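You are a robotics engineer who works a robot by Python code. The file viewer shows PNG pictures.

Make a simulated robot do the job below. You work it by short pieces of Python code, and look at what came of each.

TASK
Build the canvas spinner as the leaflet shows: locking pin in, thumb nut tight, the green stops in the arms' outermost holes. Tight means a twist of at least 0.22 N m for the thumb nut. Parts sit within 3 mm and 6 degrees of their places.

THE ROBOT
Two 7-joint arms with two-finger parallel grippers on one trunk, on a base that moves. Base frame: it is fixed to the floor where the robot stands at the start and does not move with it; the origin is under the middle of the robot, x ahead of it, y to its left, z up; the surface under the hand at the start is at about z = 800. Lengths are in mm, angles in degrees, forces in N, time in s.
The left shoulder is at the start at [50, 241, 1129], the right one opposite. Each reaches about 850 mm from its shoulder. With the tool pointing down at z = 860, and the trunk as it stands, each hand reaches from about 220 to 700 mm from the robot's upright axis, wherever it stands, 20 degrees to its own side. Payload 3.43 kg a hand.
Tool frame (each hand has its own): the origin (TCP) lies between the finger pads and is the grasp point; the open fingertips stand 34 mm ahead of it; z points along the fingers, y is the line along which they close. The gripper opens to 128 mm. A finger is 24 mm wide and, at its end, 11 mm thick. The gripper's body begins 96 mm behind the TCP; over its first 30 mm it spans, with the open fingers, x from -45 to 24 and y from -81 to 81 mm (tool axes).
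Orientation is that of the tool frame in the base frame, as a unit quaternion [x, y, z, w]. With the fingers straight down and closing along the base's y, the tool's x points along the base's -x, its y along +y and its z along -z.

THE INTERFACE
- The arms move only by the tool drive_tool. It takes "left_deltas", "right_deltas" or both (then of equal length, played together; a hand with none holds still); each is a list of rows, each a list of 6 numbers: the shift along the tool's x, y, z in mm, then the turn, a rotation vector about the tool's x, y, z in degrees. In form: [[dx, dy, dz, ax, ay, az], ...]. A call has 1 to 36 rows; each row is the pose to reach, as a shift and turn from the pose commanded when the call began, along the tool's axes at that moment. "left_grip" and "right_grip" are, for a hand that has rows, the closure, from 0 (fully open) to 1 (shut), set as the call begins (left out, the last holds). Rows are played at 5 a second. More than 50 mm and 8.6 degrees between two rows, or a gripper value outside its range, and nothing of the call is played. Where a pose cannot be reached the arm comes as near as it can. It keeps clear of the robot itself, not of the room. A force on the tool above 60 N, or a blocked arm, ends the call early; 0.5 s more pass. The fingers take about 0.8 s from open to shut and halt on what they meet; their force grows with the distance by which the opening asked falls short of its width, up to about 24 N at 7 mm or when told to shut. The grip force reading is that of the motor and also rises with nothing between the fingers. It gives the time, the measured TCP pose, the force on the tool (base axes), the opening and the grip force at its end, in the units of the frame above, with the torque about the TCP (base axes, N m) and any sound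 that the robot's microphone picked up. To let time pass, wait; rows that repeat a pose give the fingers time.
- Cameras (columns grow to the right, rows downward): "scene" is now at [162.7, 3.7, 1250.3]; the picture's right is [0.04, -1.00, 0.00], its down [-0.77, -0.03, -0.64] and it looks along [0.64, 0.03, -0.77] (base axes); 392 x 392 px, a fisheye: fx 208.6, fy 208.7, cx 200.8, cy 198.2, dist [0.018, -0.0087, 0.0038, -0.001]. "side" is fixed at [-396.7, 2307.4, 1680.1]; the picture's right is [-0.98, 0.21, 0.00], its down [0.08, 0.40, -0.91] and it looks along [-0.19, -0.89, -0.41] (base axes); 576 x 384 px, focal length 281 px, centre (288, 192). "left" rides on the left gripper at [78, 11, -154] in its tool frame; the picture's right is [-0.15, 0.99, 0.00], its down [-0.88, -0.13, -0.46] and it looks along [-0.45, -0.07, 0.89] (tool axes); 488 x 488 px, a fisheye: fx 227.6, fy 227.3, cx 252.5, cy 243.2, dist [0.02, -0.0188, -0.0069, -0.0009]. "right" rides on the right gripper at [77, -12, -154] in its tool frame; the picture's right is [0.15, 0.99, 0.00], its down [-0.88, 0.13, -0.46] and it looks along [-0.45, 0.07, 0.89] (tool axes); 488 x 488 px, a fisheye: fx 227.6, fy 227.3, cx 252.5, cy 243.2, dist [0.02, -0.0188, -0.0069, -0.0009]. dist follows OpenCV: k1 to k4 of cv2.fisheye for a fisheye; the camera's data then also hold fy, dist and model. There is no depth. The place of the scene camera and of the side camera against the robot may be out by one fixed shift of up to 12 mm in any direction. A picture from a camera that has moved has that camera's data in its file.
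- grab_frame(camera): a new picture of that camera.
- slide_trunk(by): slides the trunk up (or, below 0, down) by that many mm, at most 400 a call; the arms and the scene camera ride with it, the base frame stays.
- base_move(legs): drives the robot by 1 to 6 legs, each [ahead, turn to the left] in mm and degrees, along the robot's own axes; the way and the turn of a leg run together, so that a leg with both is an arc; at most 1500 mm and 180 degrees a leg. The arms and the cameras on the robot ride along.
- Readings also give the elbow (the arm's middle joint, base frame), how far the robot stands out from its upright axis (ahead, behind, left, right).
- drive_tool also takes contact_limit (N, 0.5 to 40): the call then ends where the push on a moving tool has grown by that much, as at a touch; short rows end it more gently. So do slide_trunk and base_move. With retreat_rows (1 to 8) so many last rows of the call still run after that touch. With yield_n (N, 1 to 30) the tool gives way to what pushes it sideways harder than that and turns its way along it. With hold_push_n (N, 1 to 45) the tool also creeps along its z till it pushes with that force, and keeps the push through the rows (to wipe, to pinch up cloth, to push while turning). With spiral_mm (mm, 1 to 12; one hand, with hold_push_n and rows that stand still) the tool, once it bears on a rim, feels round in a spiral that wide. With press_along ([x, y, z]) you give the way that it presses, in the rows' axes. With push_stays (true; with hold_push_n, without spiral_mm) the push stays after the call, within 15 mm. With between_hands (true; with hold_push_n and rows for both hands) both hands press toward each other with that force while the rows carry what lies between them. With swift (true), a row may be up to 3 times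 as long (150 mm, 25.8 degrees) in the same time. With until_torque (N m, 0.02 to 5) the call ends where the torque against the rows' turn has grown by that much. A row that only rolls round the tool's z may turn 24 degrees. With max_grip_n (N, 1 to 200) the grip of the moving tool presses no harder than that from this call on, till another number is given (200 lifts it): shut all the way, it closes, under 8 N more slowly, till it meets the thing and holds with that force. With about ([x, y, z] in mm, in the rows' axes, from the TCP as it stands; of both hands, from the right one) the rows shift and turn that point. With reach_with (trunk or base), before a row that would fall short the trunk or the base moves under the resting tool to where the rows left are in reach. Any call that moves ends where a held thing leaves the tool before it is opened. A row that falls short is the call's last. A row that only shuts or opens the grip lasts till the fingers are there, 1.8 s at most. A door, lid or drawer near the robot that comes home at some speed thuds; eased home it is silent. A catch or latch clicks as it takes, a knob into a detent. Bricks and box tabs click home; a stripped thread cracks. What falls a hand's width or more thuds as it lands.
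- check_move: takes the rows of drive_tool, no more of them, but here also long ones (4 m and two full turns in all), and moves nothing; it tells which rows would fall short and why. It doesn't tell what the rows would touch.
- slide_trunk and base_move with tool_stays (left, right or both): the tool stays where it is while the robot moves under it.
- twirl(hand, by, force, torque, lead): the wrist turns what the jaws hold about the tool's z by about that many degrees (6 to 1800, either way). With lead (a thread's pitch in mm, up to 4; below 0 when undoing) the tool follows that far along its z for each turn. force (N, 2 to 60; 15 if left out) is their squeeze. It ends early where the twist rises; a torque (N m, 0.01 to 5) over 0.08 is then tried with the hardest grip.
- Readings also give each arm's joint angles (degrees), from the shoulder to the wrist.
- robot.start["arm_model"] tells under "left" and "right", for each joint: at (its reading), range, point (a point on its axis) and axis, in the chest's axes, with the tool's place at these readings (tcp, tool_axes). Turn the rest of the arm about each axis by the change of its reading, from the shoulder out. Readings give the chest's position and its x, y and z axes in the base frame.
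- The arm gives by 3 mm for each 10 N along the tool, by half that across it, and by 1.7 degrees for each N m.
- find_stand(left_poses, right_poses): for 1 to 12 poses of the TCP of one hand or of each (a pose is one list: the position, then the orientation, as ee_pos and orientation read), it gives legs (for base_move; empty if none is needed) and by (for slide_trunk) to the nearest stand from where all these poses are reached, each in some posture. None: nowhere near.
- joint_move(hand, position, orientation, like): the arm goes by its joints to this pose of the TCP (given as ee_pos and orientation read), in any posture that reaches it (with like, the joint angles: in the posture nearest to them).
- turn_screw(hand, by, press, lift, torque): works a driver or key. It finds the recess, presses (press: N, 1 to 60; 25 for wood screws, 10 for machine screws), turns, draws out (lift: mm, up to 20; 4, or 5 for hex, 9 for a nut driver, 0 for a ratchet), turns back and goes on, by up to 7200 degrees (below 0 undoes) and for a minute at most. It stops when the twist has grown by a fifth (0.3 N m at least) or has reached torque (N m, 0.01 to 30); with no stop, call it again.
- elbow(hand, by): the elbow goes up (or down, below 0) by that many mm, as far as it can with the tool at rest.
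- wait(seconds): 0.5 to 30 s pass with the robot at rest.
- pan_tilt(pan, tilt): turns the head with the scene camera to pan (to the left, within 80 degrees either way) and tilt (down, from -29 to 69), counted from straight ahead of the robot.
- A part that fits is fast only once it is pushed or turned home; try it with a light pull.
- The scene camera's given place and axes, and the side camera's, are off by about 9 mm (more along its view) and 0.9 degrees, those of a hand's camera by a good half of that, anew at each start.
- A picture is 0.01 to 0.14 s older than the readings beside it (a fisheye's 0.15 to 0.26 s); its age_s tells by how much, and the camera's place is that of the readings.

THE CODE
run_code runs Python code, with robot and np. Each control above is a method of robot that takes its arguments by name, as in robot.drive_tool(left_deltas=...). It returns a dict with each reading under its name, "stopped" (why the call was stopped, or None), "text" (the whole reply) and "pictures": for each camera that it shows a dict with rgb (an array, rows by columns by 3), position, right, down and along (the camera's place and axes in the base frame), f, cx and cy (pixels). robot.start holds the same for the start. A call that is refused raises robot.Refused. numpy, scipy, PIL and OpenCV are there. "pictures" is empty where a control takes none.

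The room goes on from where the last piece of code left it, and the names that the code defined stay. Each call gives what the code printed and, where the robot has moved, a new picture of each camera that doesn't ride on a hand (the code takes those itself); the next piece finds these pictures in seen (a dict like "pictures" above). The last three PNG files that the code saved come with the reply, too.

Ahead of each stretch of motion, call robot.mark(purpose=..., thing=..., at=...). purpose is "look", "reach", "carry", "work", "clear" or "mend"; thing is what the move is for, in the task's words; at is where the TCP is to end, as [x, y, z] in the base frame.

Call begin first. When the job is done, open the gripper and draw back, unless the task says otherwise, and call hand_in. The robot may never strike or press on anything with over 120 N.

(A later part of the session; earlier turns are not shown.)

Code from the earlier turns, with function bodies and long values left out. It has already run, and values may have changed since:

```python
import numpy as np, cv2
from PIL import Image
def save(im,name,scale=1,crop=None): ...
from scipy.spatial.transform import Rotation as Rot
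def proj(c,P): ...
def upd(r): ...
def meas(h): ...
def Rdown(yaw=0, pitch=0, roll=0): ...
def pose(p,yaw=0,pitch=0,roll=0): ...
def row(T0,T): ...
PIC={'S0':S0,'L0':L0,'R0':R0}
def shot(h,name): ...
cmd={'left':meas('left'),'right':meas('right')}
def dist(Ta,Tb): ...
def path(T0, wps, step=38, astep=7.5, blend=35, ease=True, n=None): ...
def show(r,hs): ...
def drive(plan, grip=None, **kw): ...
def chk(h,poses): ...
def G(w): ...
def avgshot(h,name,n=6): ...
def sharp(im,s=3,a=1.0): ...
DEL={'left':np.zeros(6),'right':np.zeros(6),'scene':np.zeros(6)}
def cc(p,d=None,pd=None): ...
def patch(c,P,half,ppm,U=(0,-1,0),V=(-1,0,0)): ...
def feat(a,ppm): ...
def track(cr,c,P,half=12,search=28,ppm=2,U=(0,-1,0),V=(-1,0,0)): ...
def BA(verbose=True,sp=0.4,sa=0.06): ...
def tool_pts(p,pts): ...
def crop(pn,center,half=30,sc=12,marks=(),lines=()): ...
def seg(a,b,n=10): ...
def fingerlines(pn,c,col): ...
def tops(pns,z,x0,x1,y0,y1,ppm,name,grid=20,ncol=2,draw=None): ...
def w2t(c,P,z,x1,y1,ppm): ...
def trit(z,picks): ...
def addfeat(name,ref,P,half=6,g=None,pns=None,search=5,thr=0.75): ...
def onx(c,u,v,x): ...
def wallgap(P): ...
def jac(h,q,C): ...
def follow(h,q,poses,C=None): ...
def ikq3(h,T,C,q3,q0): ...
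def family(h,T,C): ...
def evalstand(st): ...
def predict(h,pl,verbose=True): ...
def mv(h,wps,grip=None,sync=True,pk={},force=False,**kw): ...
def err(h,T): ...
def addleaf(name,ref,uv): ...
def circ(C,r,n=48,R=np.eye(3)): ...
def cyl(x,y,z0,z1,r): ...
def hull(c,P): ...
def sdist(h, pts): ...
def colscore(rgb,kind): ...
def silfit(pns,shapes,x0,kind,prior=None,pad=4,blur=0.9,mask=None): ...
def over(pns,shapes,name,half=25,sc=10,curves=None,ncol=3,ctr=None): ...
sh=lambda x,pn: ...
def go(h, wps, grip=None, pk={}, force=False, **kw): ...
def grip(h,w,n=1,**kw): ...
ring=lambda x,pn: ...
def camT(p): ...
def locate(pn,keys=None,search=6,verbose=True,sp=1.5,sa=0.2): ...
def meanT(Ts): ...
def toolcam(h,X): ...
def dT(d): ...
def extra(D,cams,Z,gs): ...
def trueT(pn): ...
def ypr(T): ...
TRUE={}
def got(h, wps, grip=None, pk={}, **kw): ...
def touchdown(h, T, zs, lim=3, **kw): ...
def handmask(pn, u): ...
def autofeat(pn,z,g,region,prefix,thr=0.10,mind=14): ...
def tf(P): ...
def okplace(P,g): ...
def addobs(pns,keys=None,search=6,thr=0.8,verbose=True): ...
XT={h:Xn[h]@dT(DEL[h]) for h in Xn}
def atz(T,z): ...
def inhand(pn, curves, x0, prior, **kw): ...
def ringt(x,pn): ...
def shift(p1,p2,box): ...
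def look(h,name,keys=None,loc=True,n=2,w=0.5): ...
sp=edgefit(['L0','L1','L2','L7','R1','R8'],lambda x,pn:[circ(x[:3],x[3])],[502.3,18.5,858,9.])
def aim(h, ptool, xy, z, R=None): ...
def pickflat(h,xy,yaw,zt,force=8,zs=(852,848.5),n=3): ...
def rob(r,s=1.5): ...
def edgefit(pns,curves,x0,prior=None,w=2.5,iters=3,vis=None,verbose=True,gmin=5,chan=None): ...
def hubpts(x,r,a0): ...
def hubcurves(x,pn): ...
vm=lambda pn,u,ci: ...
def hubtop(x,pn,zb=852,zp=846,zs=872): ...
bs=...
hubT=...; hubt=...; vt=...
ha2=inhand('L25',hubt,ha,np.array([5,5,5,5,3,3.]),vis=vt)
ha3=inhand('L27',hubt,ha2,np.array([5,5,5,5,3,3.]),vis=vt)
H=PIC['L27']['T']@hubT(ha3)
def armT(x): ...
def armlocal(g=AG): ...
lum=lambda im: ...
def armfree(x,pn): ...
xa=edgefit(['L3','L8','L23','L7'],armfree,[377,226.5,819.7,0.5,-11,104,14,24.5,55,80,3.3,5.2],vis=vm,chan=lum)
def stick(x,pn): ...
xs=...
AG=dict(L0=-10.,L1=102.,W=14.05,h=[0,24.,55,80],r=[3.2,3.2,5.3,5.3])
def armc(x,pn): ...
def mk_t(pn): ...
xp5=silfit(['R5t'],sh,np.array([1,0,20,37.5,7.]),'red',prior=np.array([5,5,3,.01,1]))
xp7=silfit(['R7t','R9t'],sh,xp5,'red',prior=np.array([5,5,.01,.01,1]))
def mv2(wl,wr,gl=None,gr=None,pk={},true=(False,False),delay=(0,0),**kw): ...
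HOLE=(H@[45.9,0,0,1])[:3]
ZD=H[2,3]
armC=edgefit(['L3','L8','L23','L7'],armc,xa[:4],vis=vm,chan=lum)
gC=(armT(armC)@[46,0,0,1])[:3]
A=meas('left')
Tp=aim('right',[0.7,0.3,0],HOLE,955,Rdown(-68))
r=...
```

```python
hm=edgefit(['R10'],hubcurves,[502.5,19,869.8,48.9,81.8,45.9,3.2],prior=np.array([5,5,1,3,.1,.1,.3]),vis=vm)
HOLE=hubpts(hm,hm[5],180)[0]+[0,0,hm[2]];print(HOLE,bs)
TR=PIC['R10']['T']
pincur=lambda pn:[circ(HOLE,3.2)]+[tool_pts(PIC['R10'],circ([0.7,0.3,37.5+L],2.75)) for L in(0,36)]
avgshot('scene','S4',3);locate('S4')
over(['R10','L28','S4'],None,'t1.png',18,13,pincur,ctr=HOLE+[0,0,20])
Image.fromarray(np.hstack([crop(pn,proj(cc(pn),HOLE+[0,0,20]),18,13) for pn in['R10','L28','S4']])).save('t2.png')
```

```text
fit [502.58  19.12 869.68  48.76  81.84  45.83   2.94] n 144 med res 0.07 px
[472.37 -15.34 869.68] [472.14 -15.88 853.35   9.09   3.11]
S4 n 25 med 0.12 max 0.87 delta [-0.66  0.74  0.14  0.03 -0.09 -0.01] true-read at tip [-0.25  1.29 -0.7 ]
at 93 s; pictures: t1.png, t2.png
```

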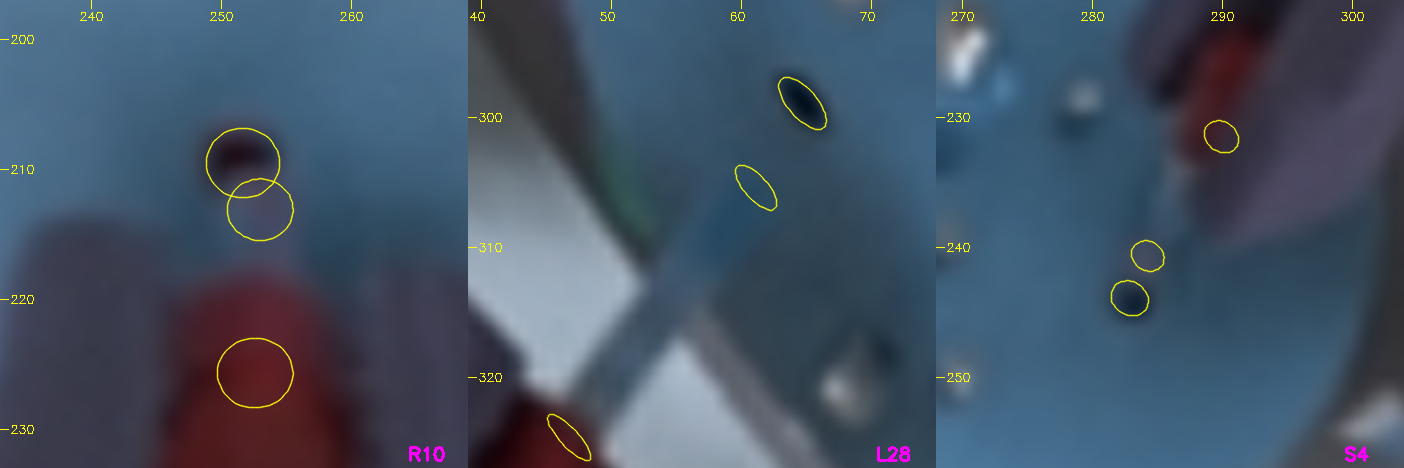

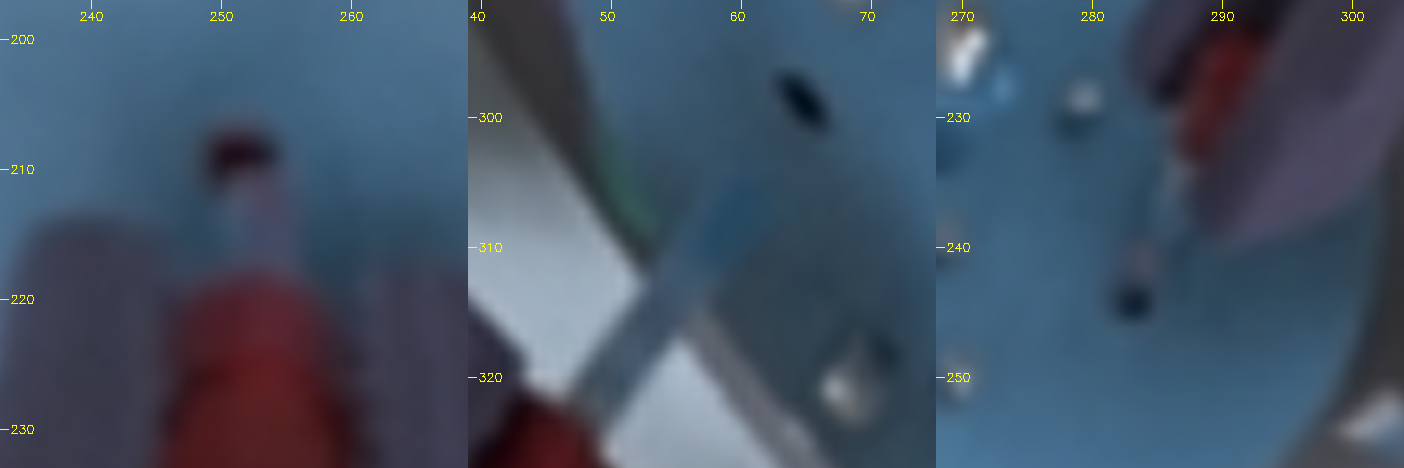

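```python
ptip=np.array([1.4,0.2,73.5])
tgt=(HOLE[:2]+bs[:2]+[0.3,0.3])/2
T=aim('right',ptip,tgt,0)
cmd['right']=TRUE['right'].copy();drive({'right':[atz(T,951),atz(T,947.5),atz(T,946)]})
look('right','R11');shot('left','L29');locate('L29')
print(tool_pts(PIC['R11'],[ptip]),tgt)
pincur=lambda pn:[circ(HOLE,3.2)]+[tool_pts(PIC['R11'],circ(ptip,2.75))]
over(['R11','L29'],None,'t1.png',16,20,pincur,ctr=HOLE+[0,0,10])
Image.fromarray(np.hstack([crop(pn,proj(cc(pn),HOLE+[0,0,10]),16,20) for pn in['R11','L29']])).save('t2.png')
```

```text
t=94.2 stopped=None
 right pos [472.9, -15.7, 947.4] F [-0.1, 0.3, -0.2] Tq [-0.01, 0.0, 0.0] open 12.4 gf 24.2 q [94.3, 41.1, -82.5, 122.5, -81.5, 96.7, -23.4] elbow [445.3, -313.7, 1142.7]
 right joints allow a turn about the tool's z of: [200.0, -150.0]
 wait: F [0.1, -0.4, -0.8] Tq [-0.01, 0.0, 0.0] open 12.4 gf 23.9 []
R11 n 33 med 0.15 max 0.46 delta [ 1.56  1.08  0.91 -0.13 -0.14 -0.04] true-read at tip [ 1.81 -1.04 -0.14]
 true [472.71 -17.08 946.38] ypr [-68.15  -0.24  -0.07] read [472.7 -15.8 947.4]
L29 n 18 med 0.16 max 0.72 delta [ 0.67 -0.17  0.02 -0.05  0.07  0.02] true-read at tip [ 0.17  0.91 -0.02]
[[472.18 -15.45 872.89]] [472.4  -15.46]
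at 95 s; pictures: scene, side, t1.png, t2.png
```

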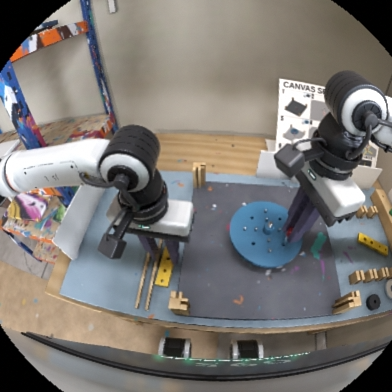

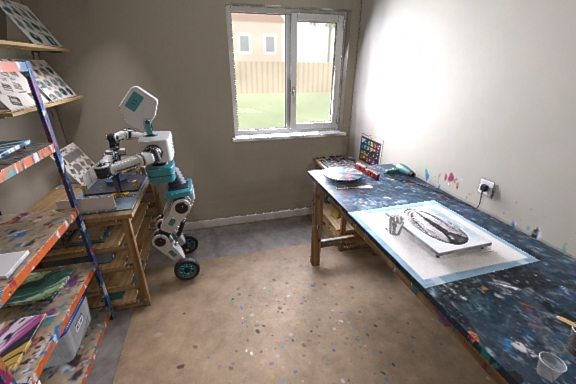

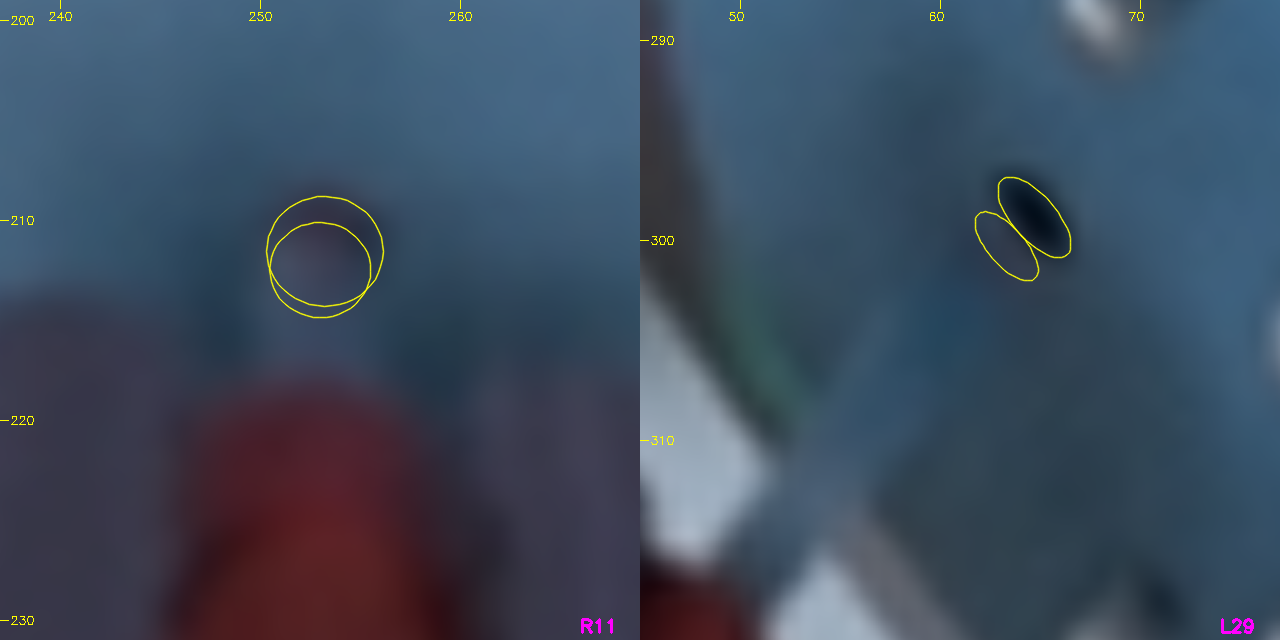

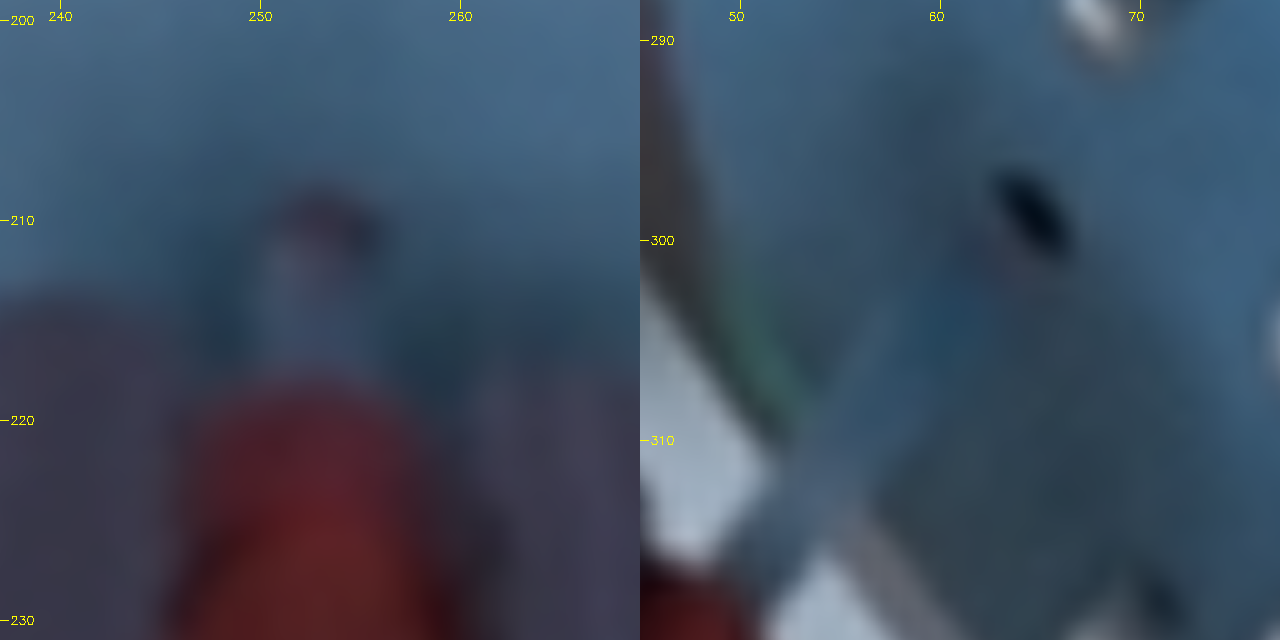

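```python
T=aim('right',ptip+[0,-0.2,0],tgt,0)
r=touchdown('right',T,[945,943.5,942,940,937,933,930,928,926,924,921,917,913,910.5,909,907.8,906.8,905.8],7)
look('right','R12');shot('left','L30');locate('L30')
Image.fromarray(np.hstack([crop(pn,proj(cc(pn),HOLE+[0,0,10]),20,16) for pn in['R12','L30']])).save('t2.png')
```

```text
t=98.8 stopped=None
 right pos [473.5, -17.3, 905.0] F [1.9, -0.9, 0.3] Tq [-0.07, -0.07, 0.02] open 12.4 gf 24.7 q [89.7, 41.6, -85.8, 123.6, -87.9, 93.4, -23.5] elbow [446.1, -315.0, 1120.8]
 right joints allow a turn about the tool's z of: [190.0, -140.0]
 wait: F [-0.1, 0.1, 0.7] Tq [-0.05, -0.05, -0.01] open 12.4 gf 24.0 []
R12 n 30 med 0.13 max 0.42 delta [ 0.32  0.7   2.   -0.08 -0.02  0.01] true-read at tip [ 1.13 -1.44 -1.34]
 true [473.06 -17.44 905.56] ypr [-68.12  -0.15  -0.07] read [473.5 -17.3 904.9]
L30 n 17 med 0.14 max 0.78 delta [ 0.62  0.01  0.09 -0.02  0.06  0.05] true-read at tip [ 0.23  0.82 -0.06]
at 99 s; pictures: scene, side, t2.png
```

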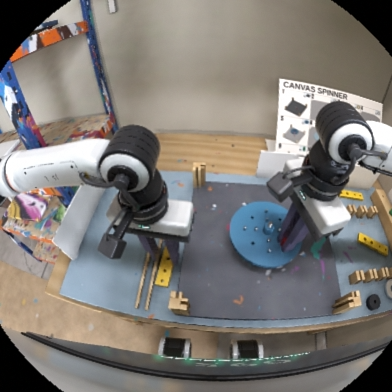

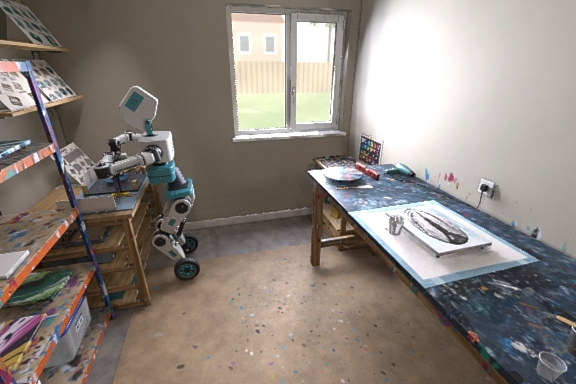

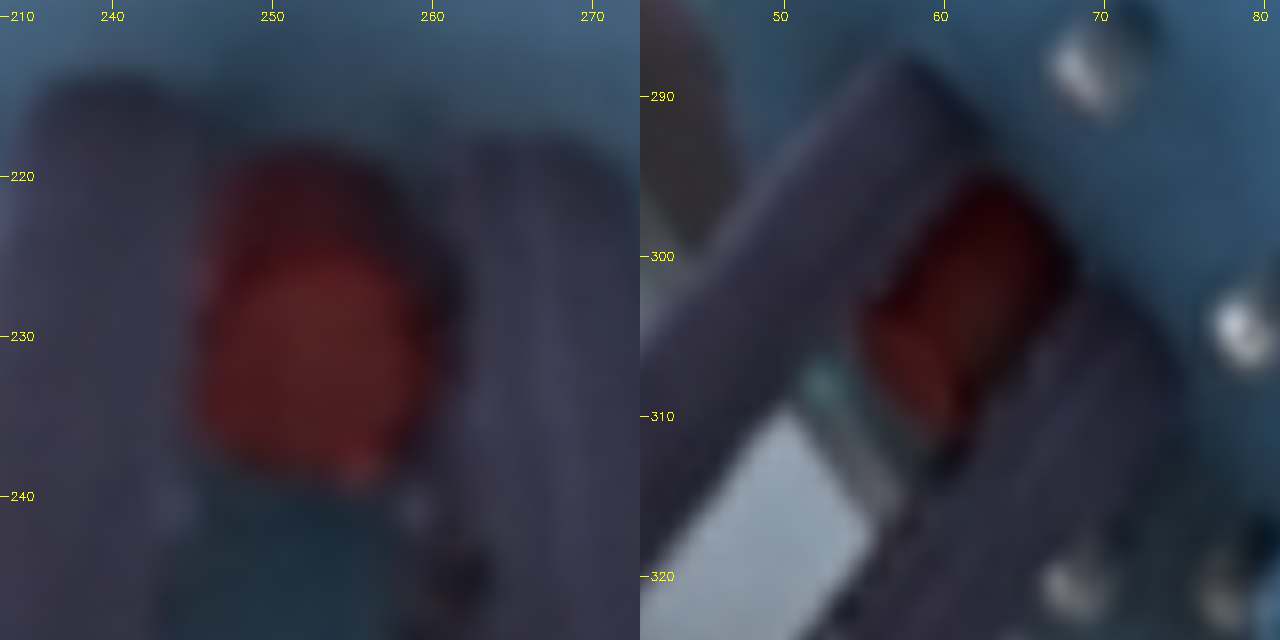

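```python
robot.mark(purpose='work',thing='locking pin',at=[473,-17,905])
r=robot.drive_tool(right_deltas=[[0]*6]*3,hold_push_n=5);upd(r);show(r,['right'])
robot.mark(purpose='clear',thing='locking pin',at=[473,-17,950])
r=grip('right',24)
armA=edgefit(['R2','R4','R8'],armc,[699,-331,819.3,91.8],vis=vm,chan=lum)
armB=edgefit(['R4','R8','R0'],armc,[502,-364,819.3,67],vis=vm,chan=lum)
armD=edgefit(['L19','L1','L0'],armc,[682,462.5,819.3,251],vis=vm,chan=lum)
gp=lambda a,s=46:(armT(a)@[s,0,0,1])[:3]
gA,gB,gD=gp(armA),gp(armB),gp(armD);print(gA,gB,gD)
robot.mark(purpose='reach',thing='yellow arm (far right)',at=[gA[0],gA[1],847])
A=meas('right');A[2,3]=965
r=go('right',[A,pose([gA[0]-15,gA[1]+15,945],armA[3]-180),pose([gA[0],gA[1],868],armA[3]-180)],grip=38,pk=dict(blend=25))
look('right','R13');save(PIC['R13'],'r.png',2)
shot('left','L31');locate('L31');avgshot('scene','S5',3);locate('S5')
Image.fromarray(np.hstack([crop(pn,proj(cc(pn),HOLE+[0,0,10]),20,16) for pn in['S5','L31']])).save('t2.png')
```

```text
t=100.2 stopped=None
 right pos [473.3, -17.3, 904.8] F [-0.2, -2.7, 5.8] Tq [-0.12, -0.08, -0.03] open 12.3 gf 24.0 q [89.7, 41.6, -85.7, 123.7, -88.0, 93.4, -23.3] elbow [446.2, -315.8, 1123.6]
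 right joints allow a turn about the tool's z of: [190.0, -140.0]
t=101.5 stopped=None
 right pos [473.4, -17.2, 904.9] F [0.1, -0.3, 0.6] Tq [0.01, 0.0, 0.0] open 23.7 gf 0.1 q [89.7, 41.7, -85.7, 123.6, -87.9, 93.4, -23.5] elbow [446.2, -315.8, 1123.6]
 right joints allow a turn about the tool's z of: [190.0, -140.0]
fit [ 699.22 -330.85  818.62   88.33] n 537 med res 0.12 px
fit [ 501.79 -362.77  819.32   66.74] n 564 med res 0.12 px
fit [684.16 464.02 817.97 250.84] n 448 med res 0.15 px
[ 700.55 -284.87  818.62] [ 519.96 -320.51  819.32] [669.06 420.57 817.97]
 pred right end q [ 86.  52. -86.  65. -93.  89. -69.] elbow [ 410. -363. 1109.] min margin 15 max err 0.2 min wall gap 170 rows 14
t=104.6 stopped=None
 right pos [701.0, -284.3, 867.7] F [0.4, -0.7, -0.5] Tq [0.0, 0.02, -0.01] open 37.6 gf 0.0 q [83.6, 52.0, -83.2, 64.6, -94.5, 89.8, -69.6] elbow [410.0, -362.1, 1105.5]
 right joints allow a turn about the tool's z of: [240.0, -100.0]
 wait: F [-0.4, -0.5, -0.4] Tq [0.03, -0.01, -0.02] open 37.6 gf 0.1 []
R13 n 10 med 0.16 max 0.27 delta [ 0.57  0.04 -0.55 -0.06  0.07 -0.1 ] true-read at tip [0.8  0.13 0.59]
 true [ 701.76 -284.18  868.49] ypr [-91.52   0.22   0.24] read [ 700.9 -284.1  867.8]
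L31 n 19 med 0.19 max 1.03 delta [ 0.52 -0.26 -0.04 -0.07  0.11 -0.  ] true-read at tip [0.11 0.89 0.01]
S5 n 28 med 0.12 max 0.90 delta [-0.24  0.3   0.34 -0.02 -0.11  0.03] true-read at tip [-0.14  1.2  -0.92]
at 106 s; pictures: scene, side, r.png, t2.png
```

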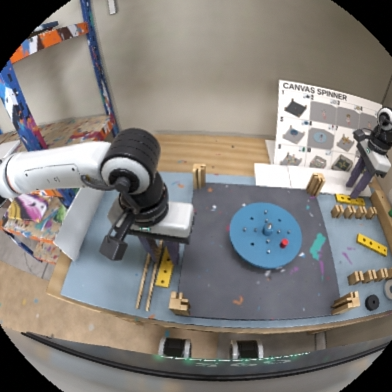

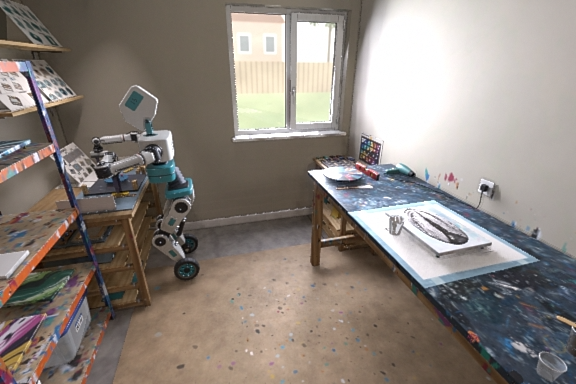

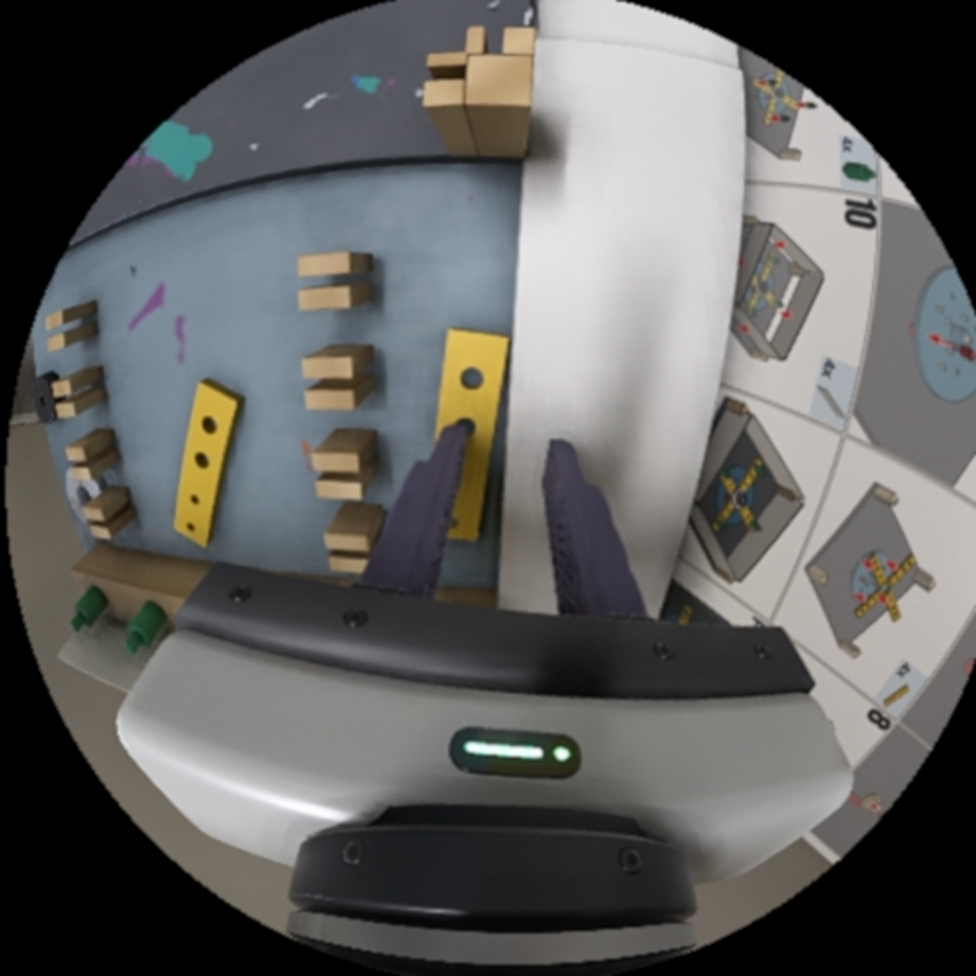

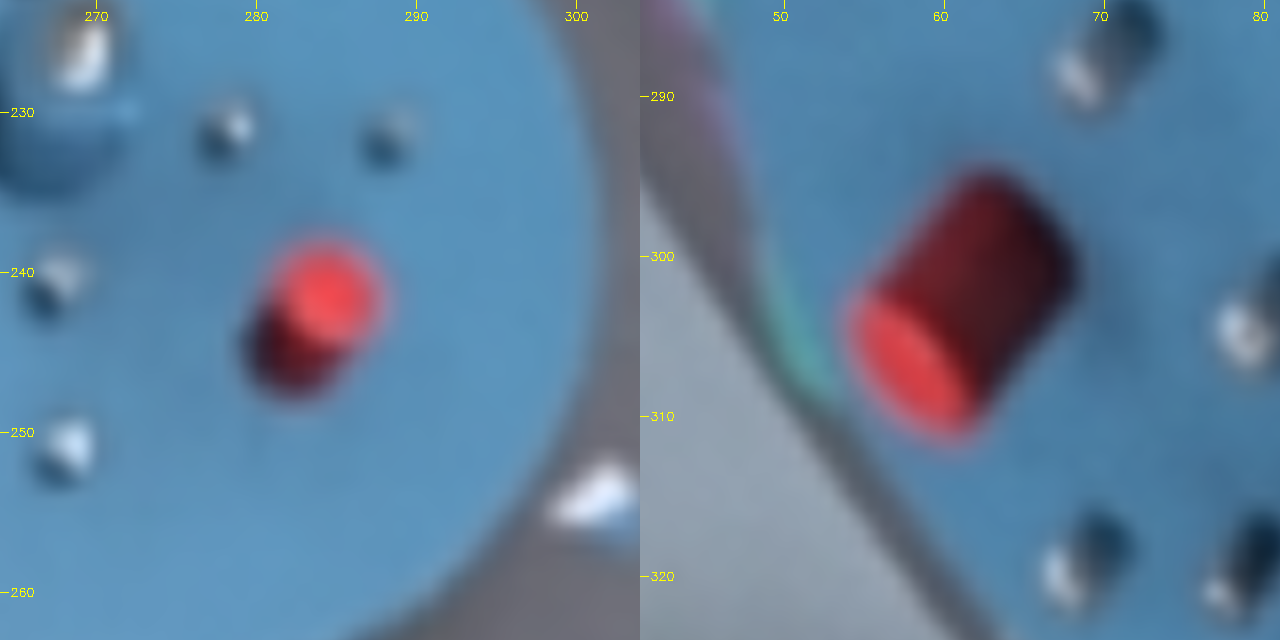

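```python
print(r['text'])
r=robot.wait(seconds=1);upd(r);print(r['text'][-300:])
look('right','R14',w=0);avgshot('scene','S6',4);locate('S6');sd2=avgshot('side','D1',3)
save(PIC['S6'],'s.png',8,(240,130,392,230))
save(sd2,'side.png',9,(50,135,150,205))
tops(['R14','S6'],815,640,900,-460,100,2.4,'t1.png',ncol=1)
```

```text
time: 104.6
left_ee_pos: [424.0, 228.2, 870.3]
left_orientation: [-0.001, 1.0, 0.0, -0.001]
left_ft_force: [-0.1, 0.1, 0.3]
left_torque: [0.02, 0.03, 0.01]
left_opening: 32.4
left_gripper_force: 0.0
left_joint angles: [83.3, 36.7, -87.3, 125.5, -95.1, 92.1, -97.8]
left_elbow: [365.3, 523.6, 1098.0]
right_ee_pos: [701.0, -284.3, 867.7]
right_orientation: [0.716, 0.698, -0.001, 0.002]
right_ft_force: [0.4, -0.7, -0.5]
right_torque: [0.0, 0.02, -0.01]
right_opening: 37.6
right_gripper_force: 0.0
right_joint angles: [83.6, 52.0, -83.2, 64.6, -94.5, 89.8, -69.6]
right_elbow: [410.0, -362.1, 1105.5]
right joints allow a turn about the tool's z of: [240.0, -100.0]
trunk travel left (down, up): [-294.0, 107.0]
robot x, y, heading: [101.5, 75.2, 6.6]
stands out: [621.0, 280.0, 469.0, 534.0]
chest position: [103.4, 78.4, 1126.4]
chest axes: [[0.9937, 0.1122, 0.0], [-0.1122, 0.9937, 0.0], [0.0, 0.0, 1.0]]
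head pan, tilt: [2.3, 50.2]
elbow: [410.0, -362.1, 1105.5]
trunk travel left (down, up): [-298.0, 103.0]
robot x, y, heading: [101.5, 75.2, 6.6]
stands out: [621.0, 280.0, 469.0, 535.0]
chest position: [103.4, 78.3, 1126.4]
chest axes: [[0.9937, 0.1122, 0.0], [-0.1122, 0.9937, 0.0], [0.0, 0.0, 1.0]]
head pan, tilt: [2.3, 50.2]
R14 n 10 med 0.12 max 0.23 delta [ 0.54  0.03 -0.41 -0.06  0.07 -0.09] true-read at tip [0.76 0.05 0.46]
 true [ 701.7  -284.25  868.47] ypr [-91.53   0.22   0.24] read [ 700.9 -284.1  867.8]
S6 n 28 med 0.10 max 0.90 delta [-0.22  0.35  0.34 -0.02 -0.12  0.03] true-read at tip [-0.15  1.19 -0.94]
at 107 s; pictures: scene, side, s.png, side.png, t1.png
```

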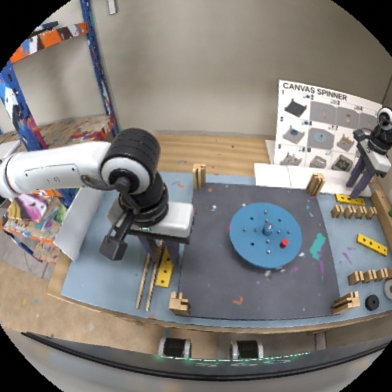

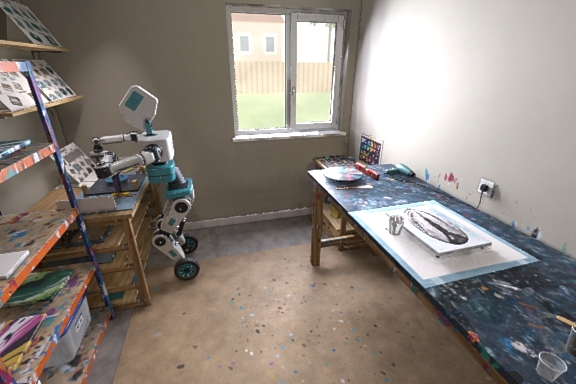

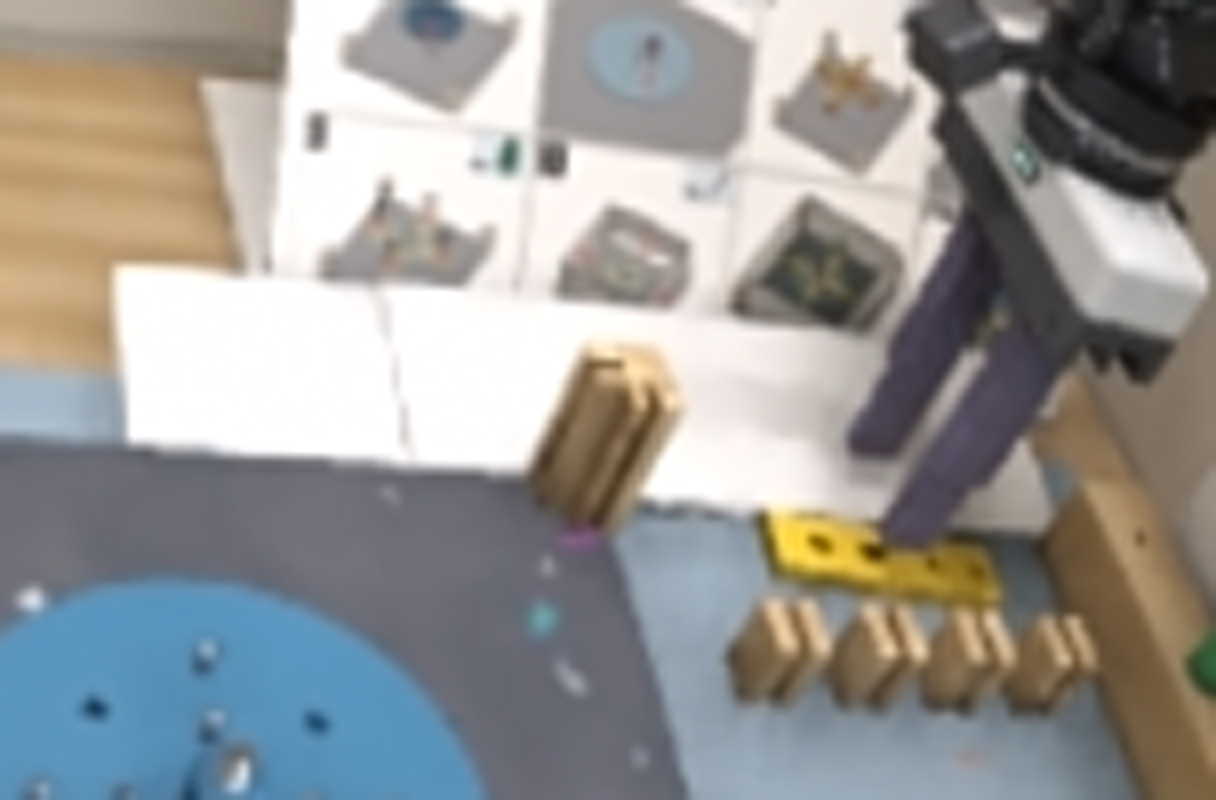

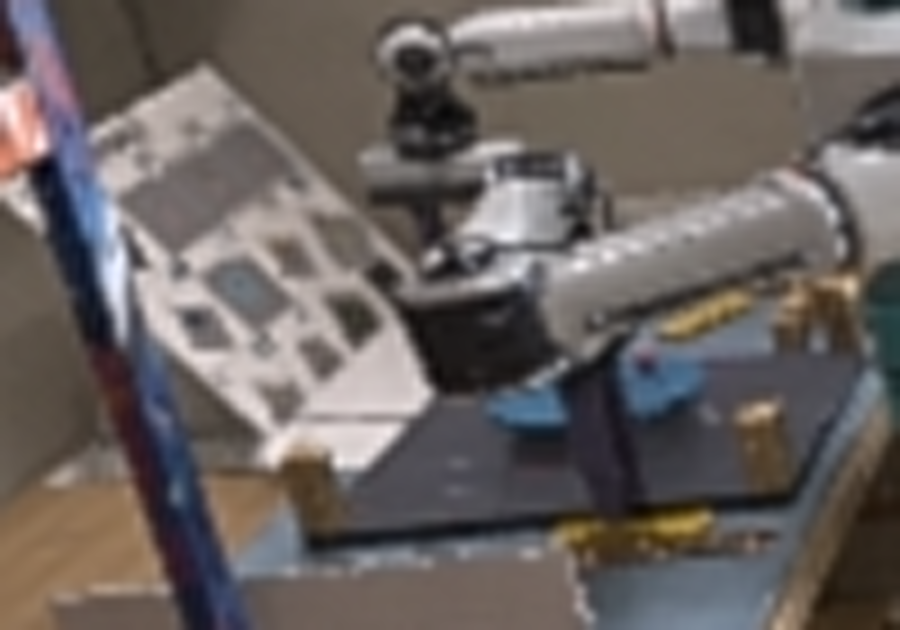

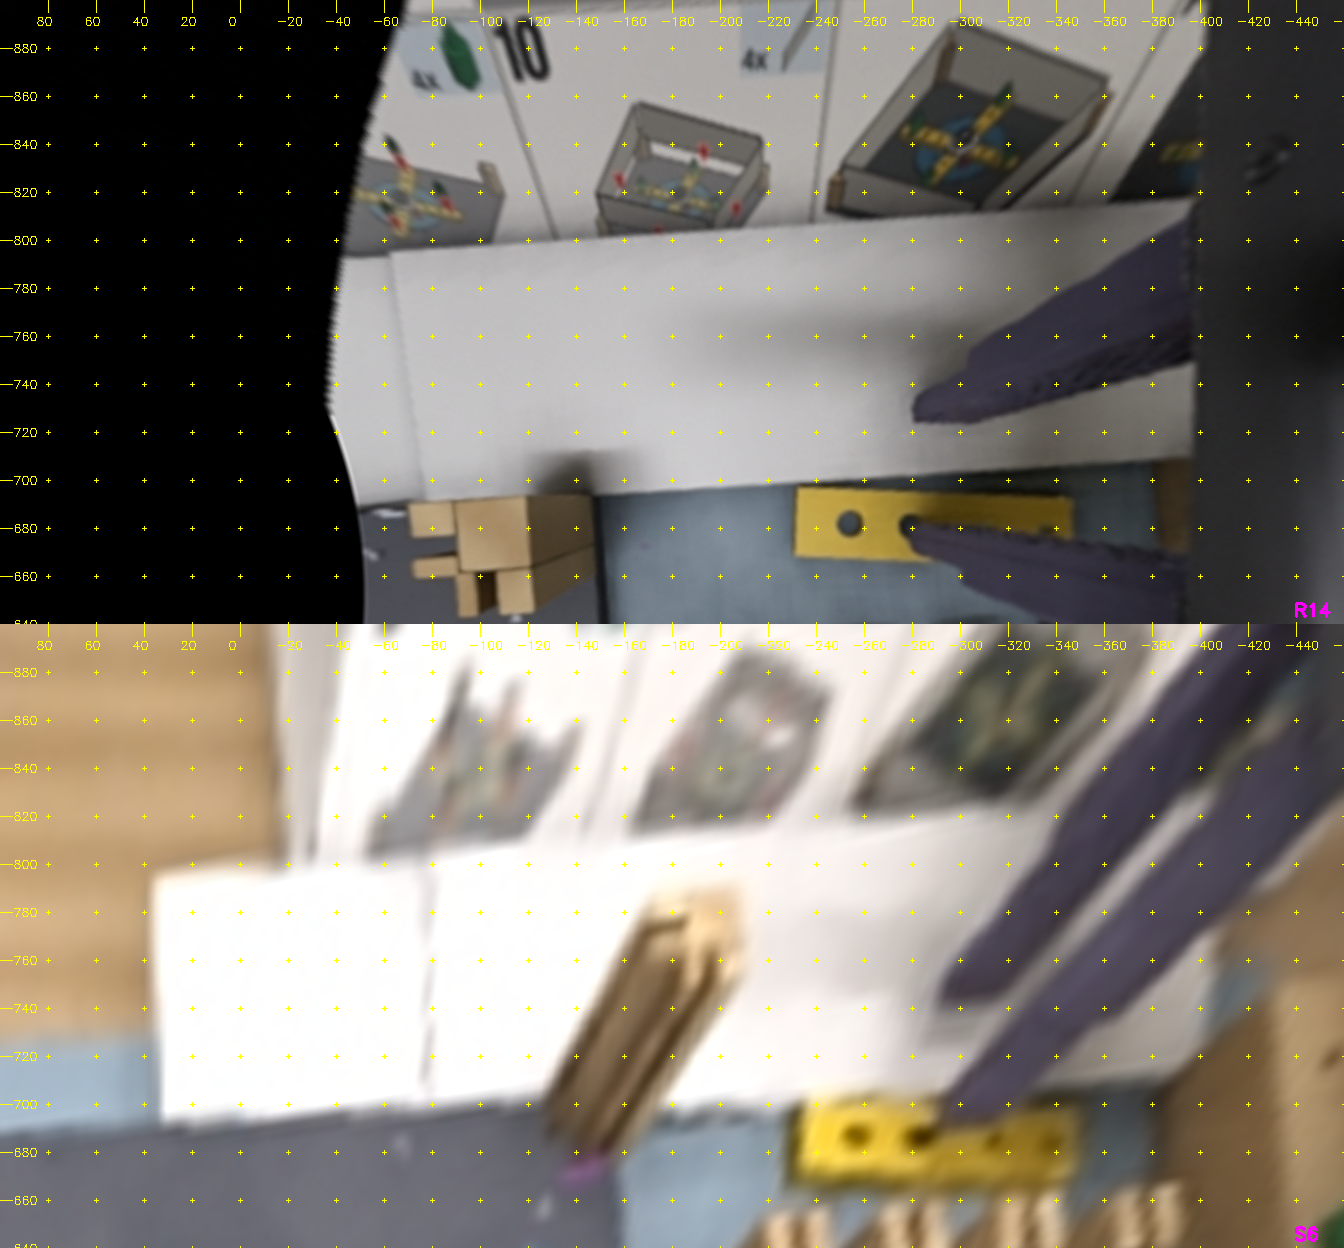

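```python
armA=edgefit(['R14'],armc,[679.5,-331,819.3,88.3],prior=np.array([9,9,.02,5]),vis=vm,chan=lum,w=3.5)
over(['R14'],None,'t1.png',75,7,lambda pn:armc(armA,pn))
tops(['R14','R4','R2','R8'],852,590,720,-380,-220,3.6,'t2.png',ncol=2,grid=10)
tops(['R14'],816,640,740,-400,-200,6,'t3.png',ncol=1,grid=10)
```

```text
fit [ 679.05 -332.99  819.3    87.76] n 95 med res 0.08 px
at 107 s; pictures: t1.png, t2.png, t3.png
```

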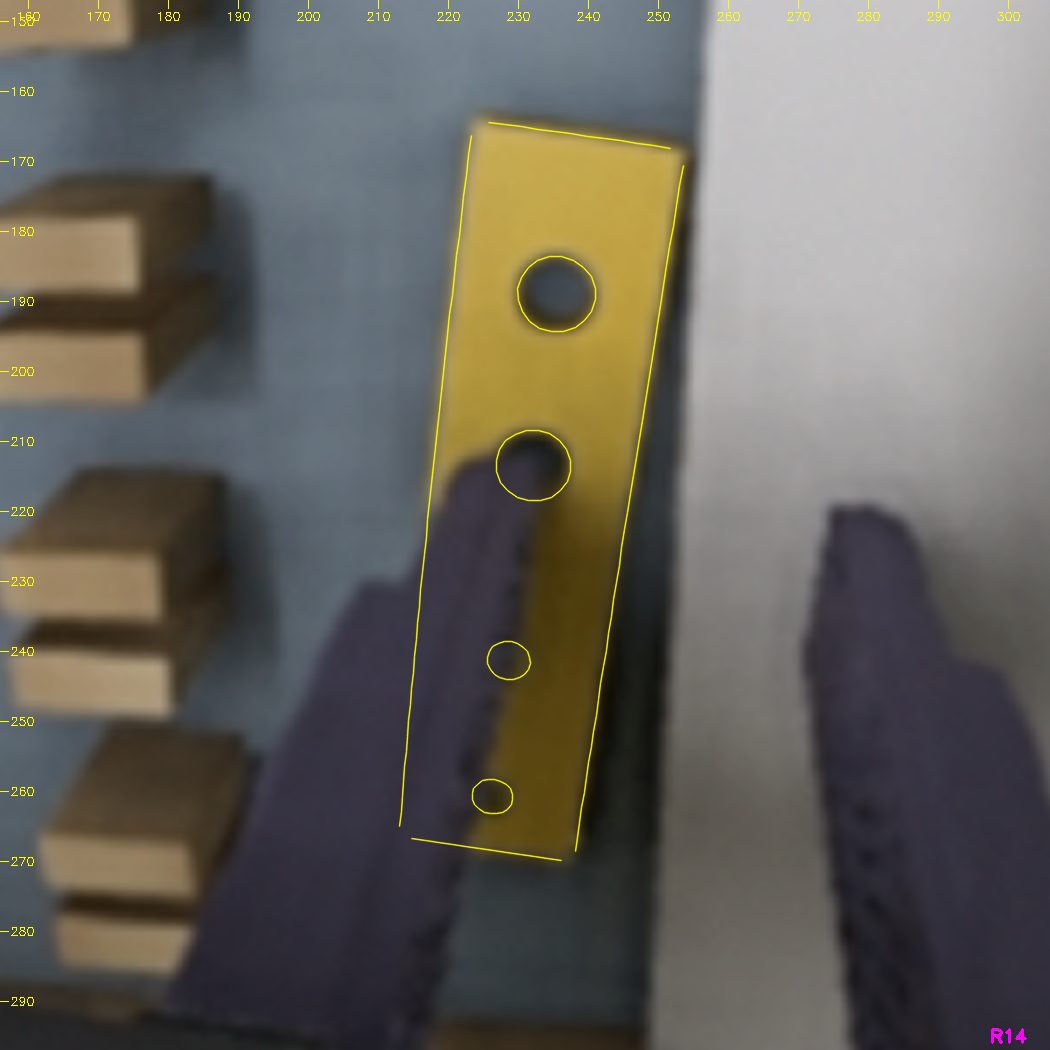

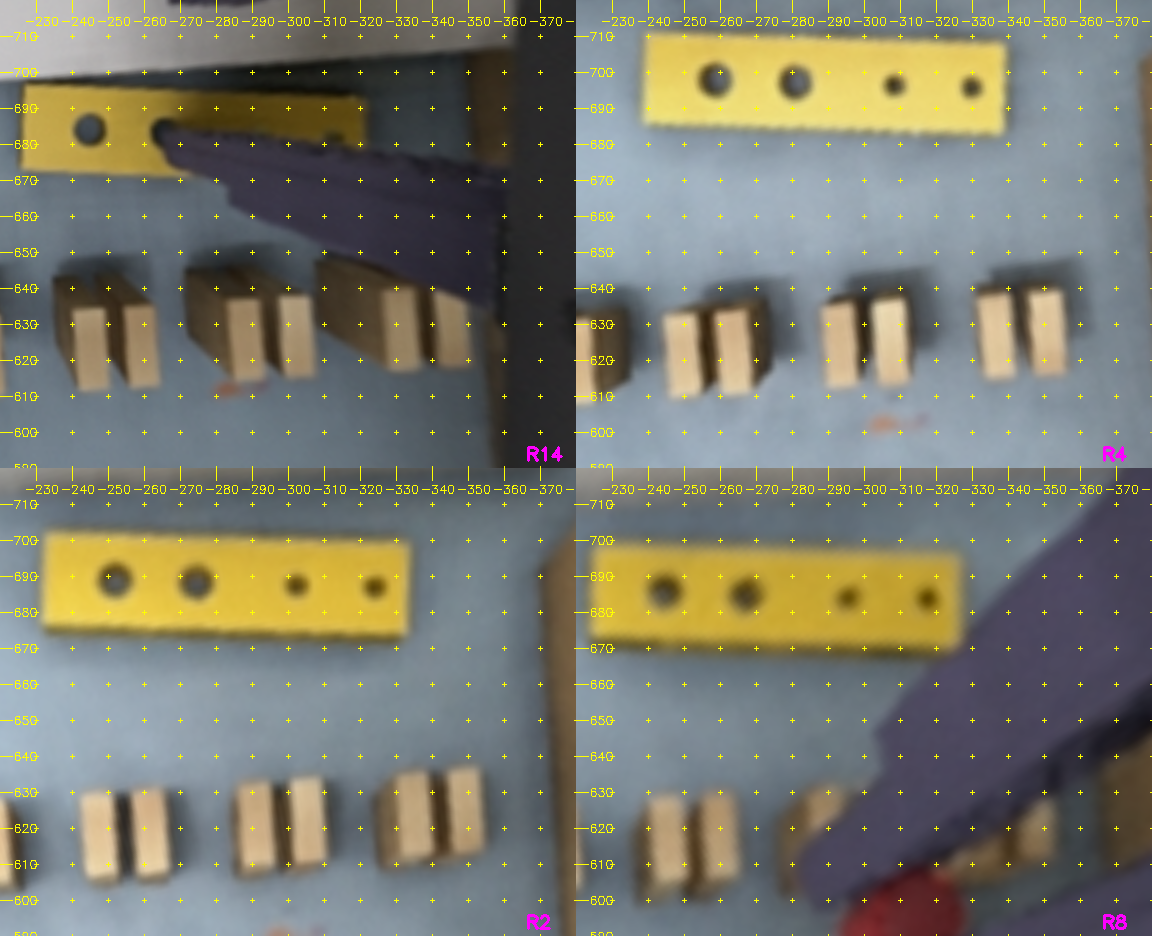

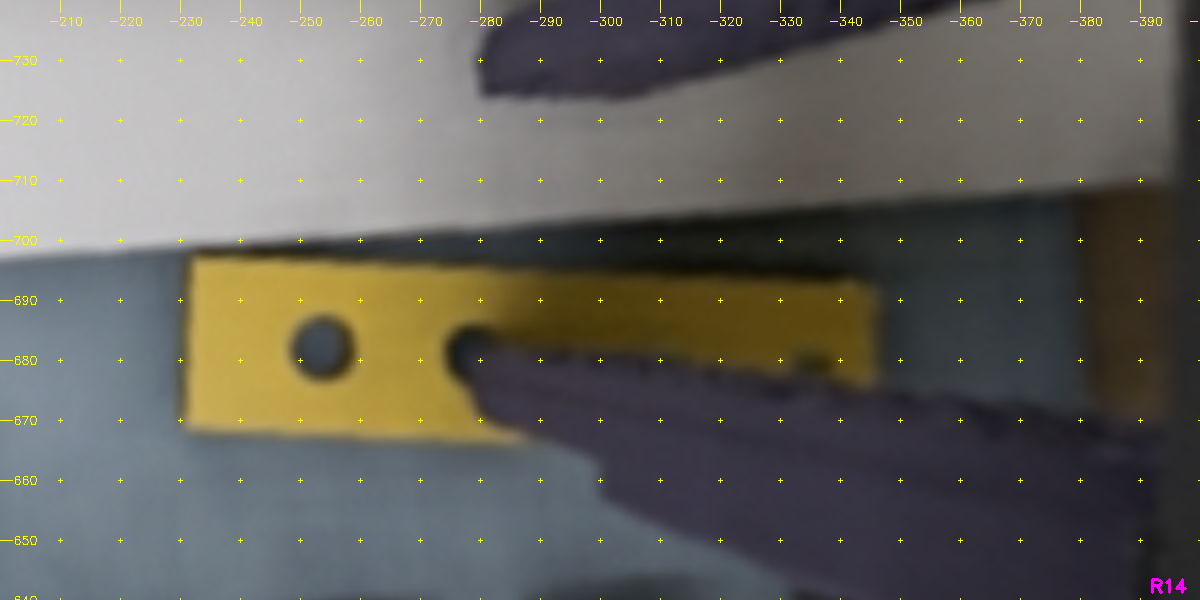

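```python
PIC['L31']['T']=trueT('L31');TRUE['left']=trueT('L31')
armC=edgefit(['L31'],armc,armC,prior=np.array([5,5,.02,3]),vis=vm,chan=lum);gC=gp(armC)
robot.mark(purpose='reach',thing='yellow arm (near left)',at=[gC[0],gC[1]-4.6,848])
T=pose([gC[0],gC[1],0],armC[3])
r=touchdown('left',T,[865,860,857,855.5,854.6,853.8,853,852.2,851.5],3)
look('left','L32',w=0)
r=grip('left',0,max_grip_n=5)
look('left','L33',w=0)
def armt(x,pn):
    R=Rot.from_euler('xyz',[x[4],x[5],x[3]],degrees=True).as_matrix();return [P@R.T+x[:3] for P in armlocal(AG)]
def armH(x):
    T=np.eye(4);T[:3,3]=x[:3];T[:3,:3]=Rot.from_euler('xyz',[x[4],x[5],x[3]],degrees=True).as_matrix();return T
ca=inhand('L33',armt,[46,0,34,180,0,0.],np.array([5,5,5,5,1,2.]),vis=vt,chan=lum)
over(['L33t'],None,'t1.png',75,7,lambda pn:armt(ca,pn))
```

```text
fit [376.43 226.94 819.07   0.21] n 154 med res 0.12 px
 [left off target by 3.6 mm 0.3 deg]
t=108.1 stopped=stopped in row 5 (left hand): the force on the tool changed by as much as was asked; the commanded pose now lies on the row's line, as far along as the tool got
 left pos [419.9, 227.7, 854.0] F [0.2, 0.0, 0.4] Tq [-0.01, 0.02, 0.02] open 32.4 gf 0.1 q [81.5, 36.8, -88.9, 126.0, -97.9, 90.8, -97.3] elbow [365.1, 522.4, 1090.9]
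 left joints allow a turn about the tool's z of: [70.0, -270.0]
 stopped in row 5 (left hand): the force on the tool changed by as much as was asked; the commanded pose now lies on the row's line, as far along as the tool got
L32 n 16 med 0.19 max 0.92 delta [-0.12 -0.32  0.2   0.01 -0.02  0.01] true-read at tip [-0.26 -0.16 -0.34]
 true [420.88 227.96 854.05] ypr [0.04 0.   0.03] read [419.9 227.7 854. ]
t=109.5 stopped=None
 left pos [419.8, 227.8, 854.0] F [-0.8, -0.1, -0.9] Tq [0.0, -0.01, 0.0] open 27.6 gf 7.3 q [81.5, 36.8, -88.9, 126.0, -97.8, 90.8, -97.3] elbow [365.1, 522.4, 1090.9]
 left joints allow a turn about the tool's z of: [70.0, -270.0]
L33 n 17 med 0.27 max 0.91 delta [-0.29 -0.47  1.14 -0.02 -0.14  0.02] true-read at tip [ 0.07 -0.8  -1.2 ]
 true [421.09 227.56 853.28] ypr [-0.02  0.02 -0.05] read [419.8 227.8 854. ]
fit [ 44.19  -0.19  34.8  180.29  -0.02  -0.16] n 141 med res 0.10 px
at 109 s; pictures: scene, side, t1.png
```

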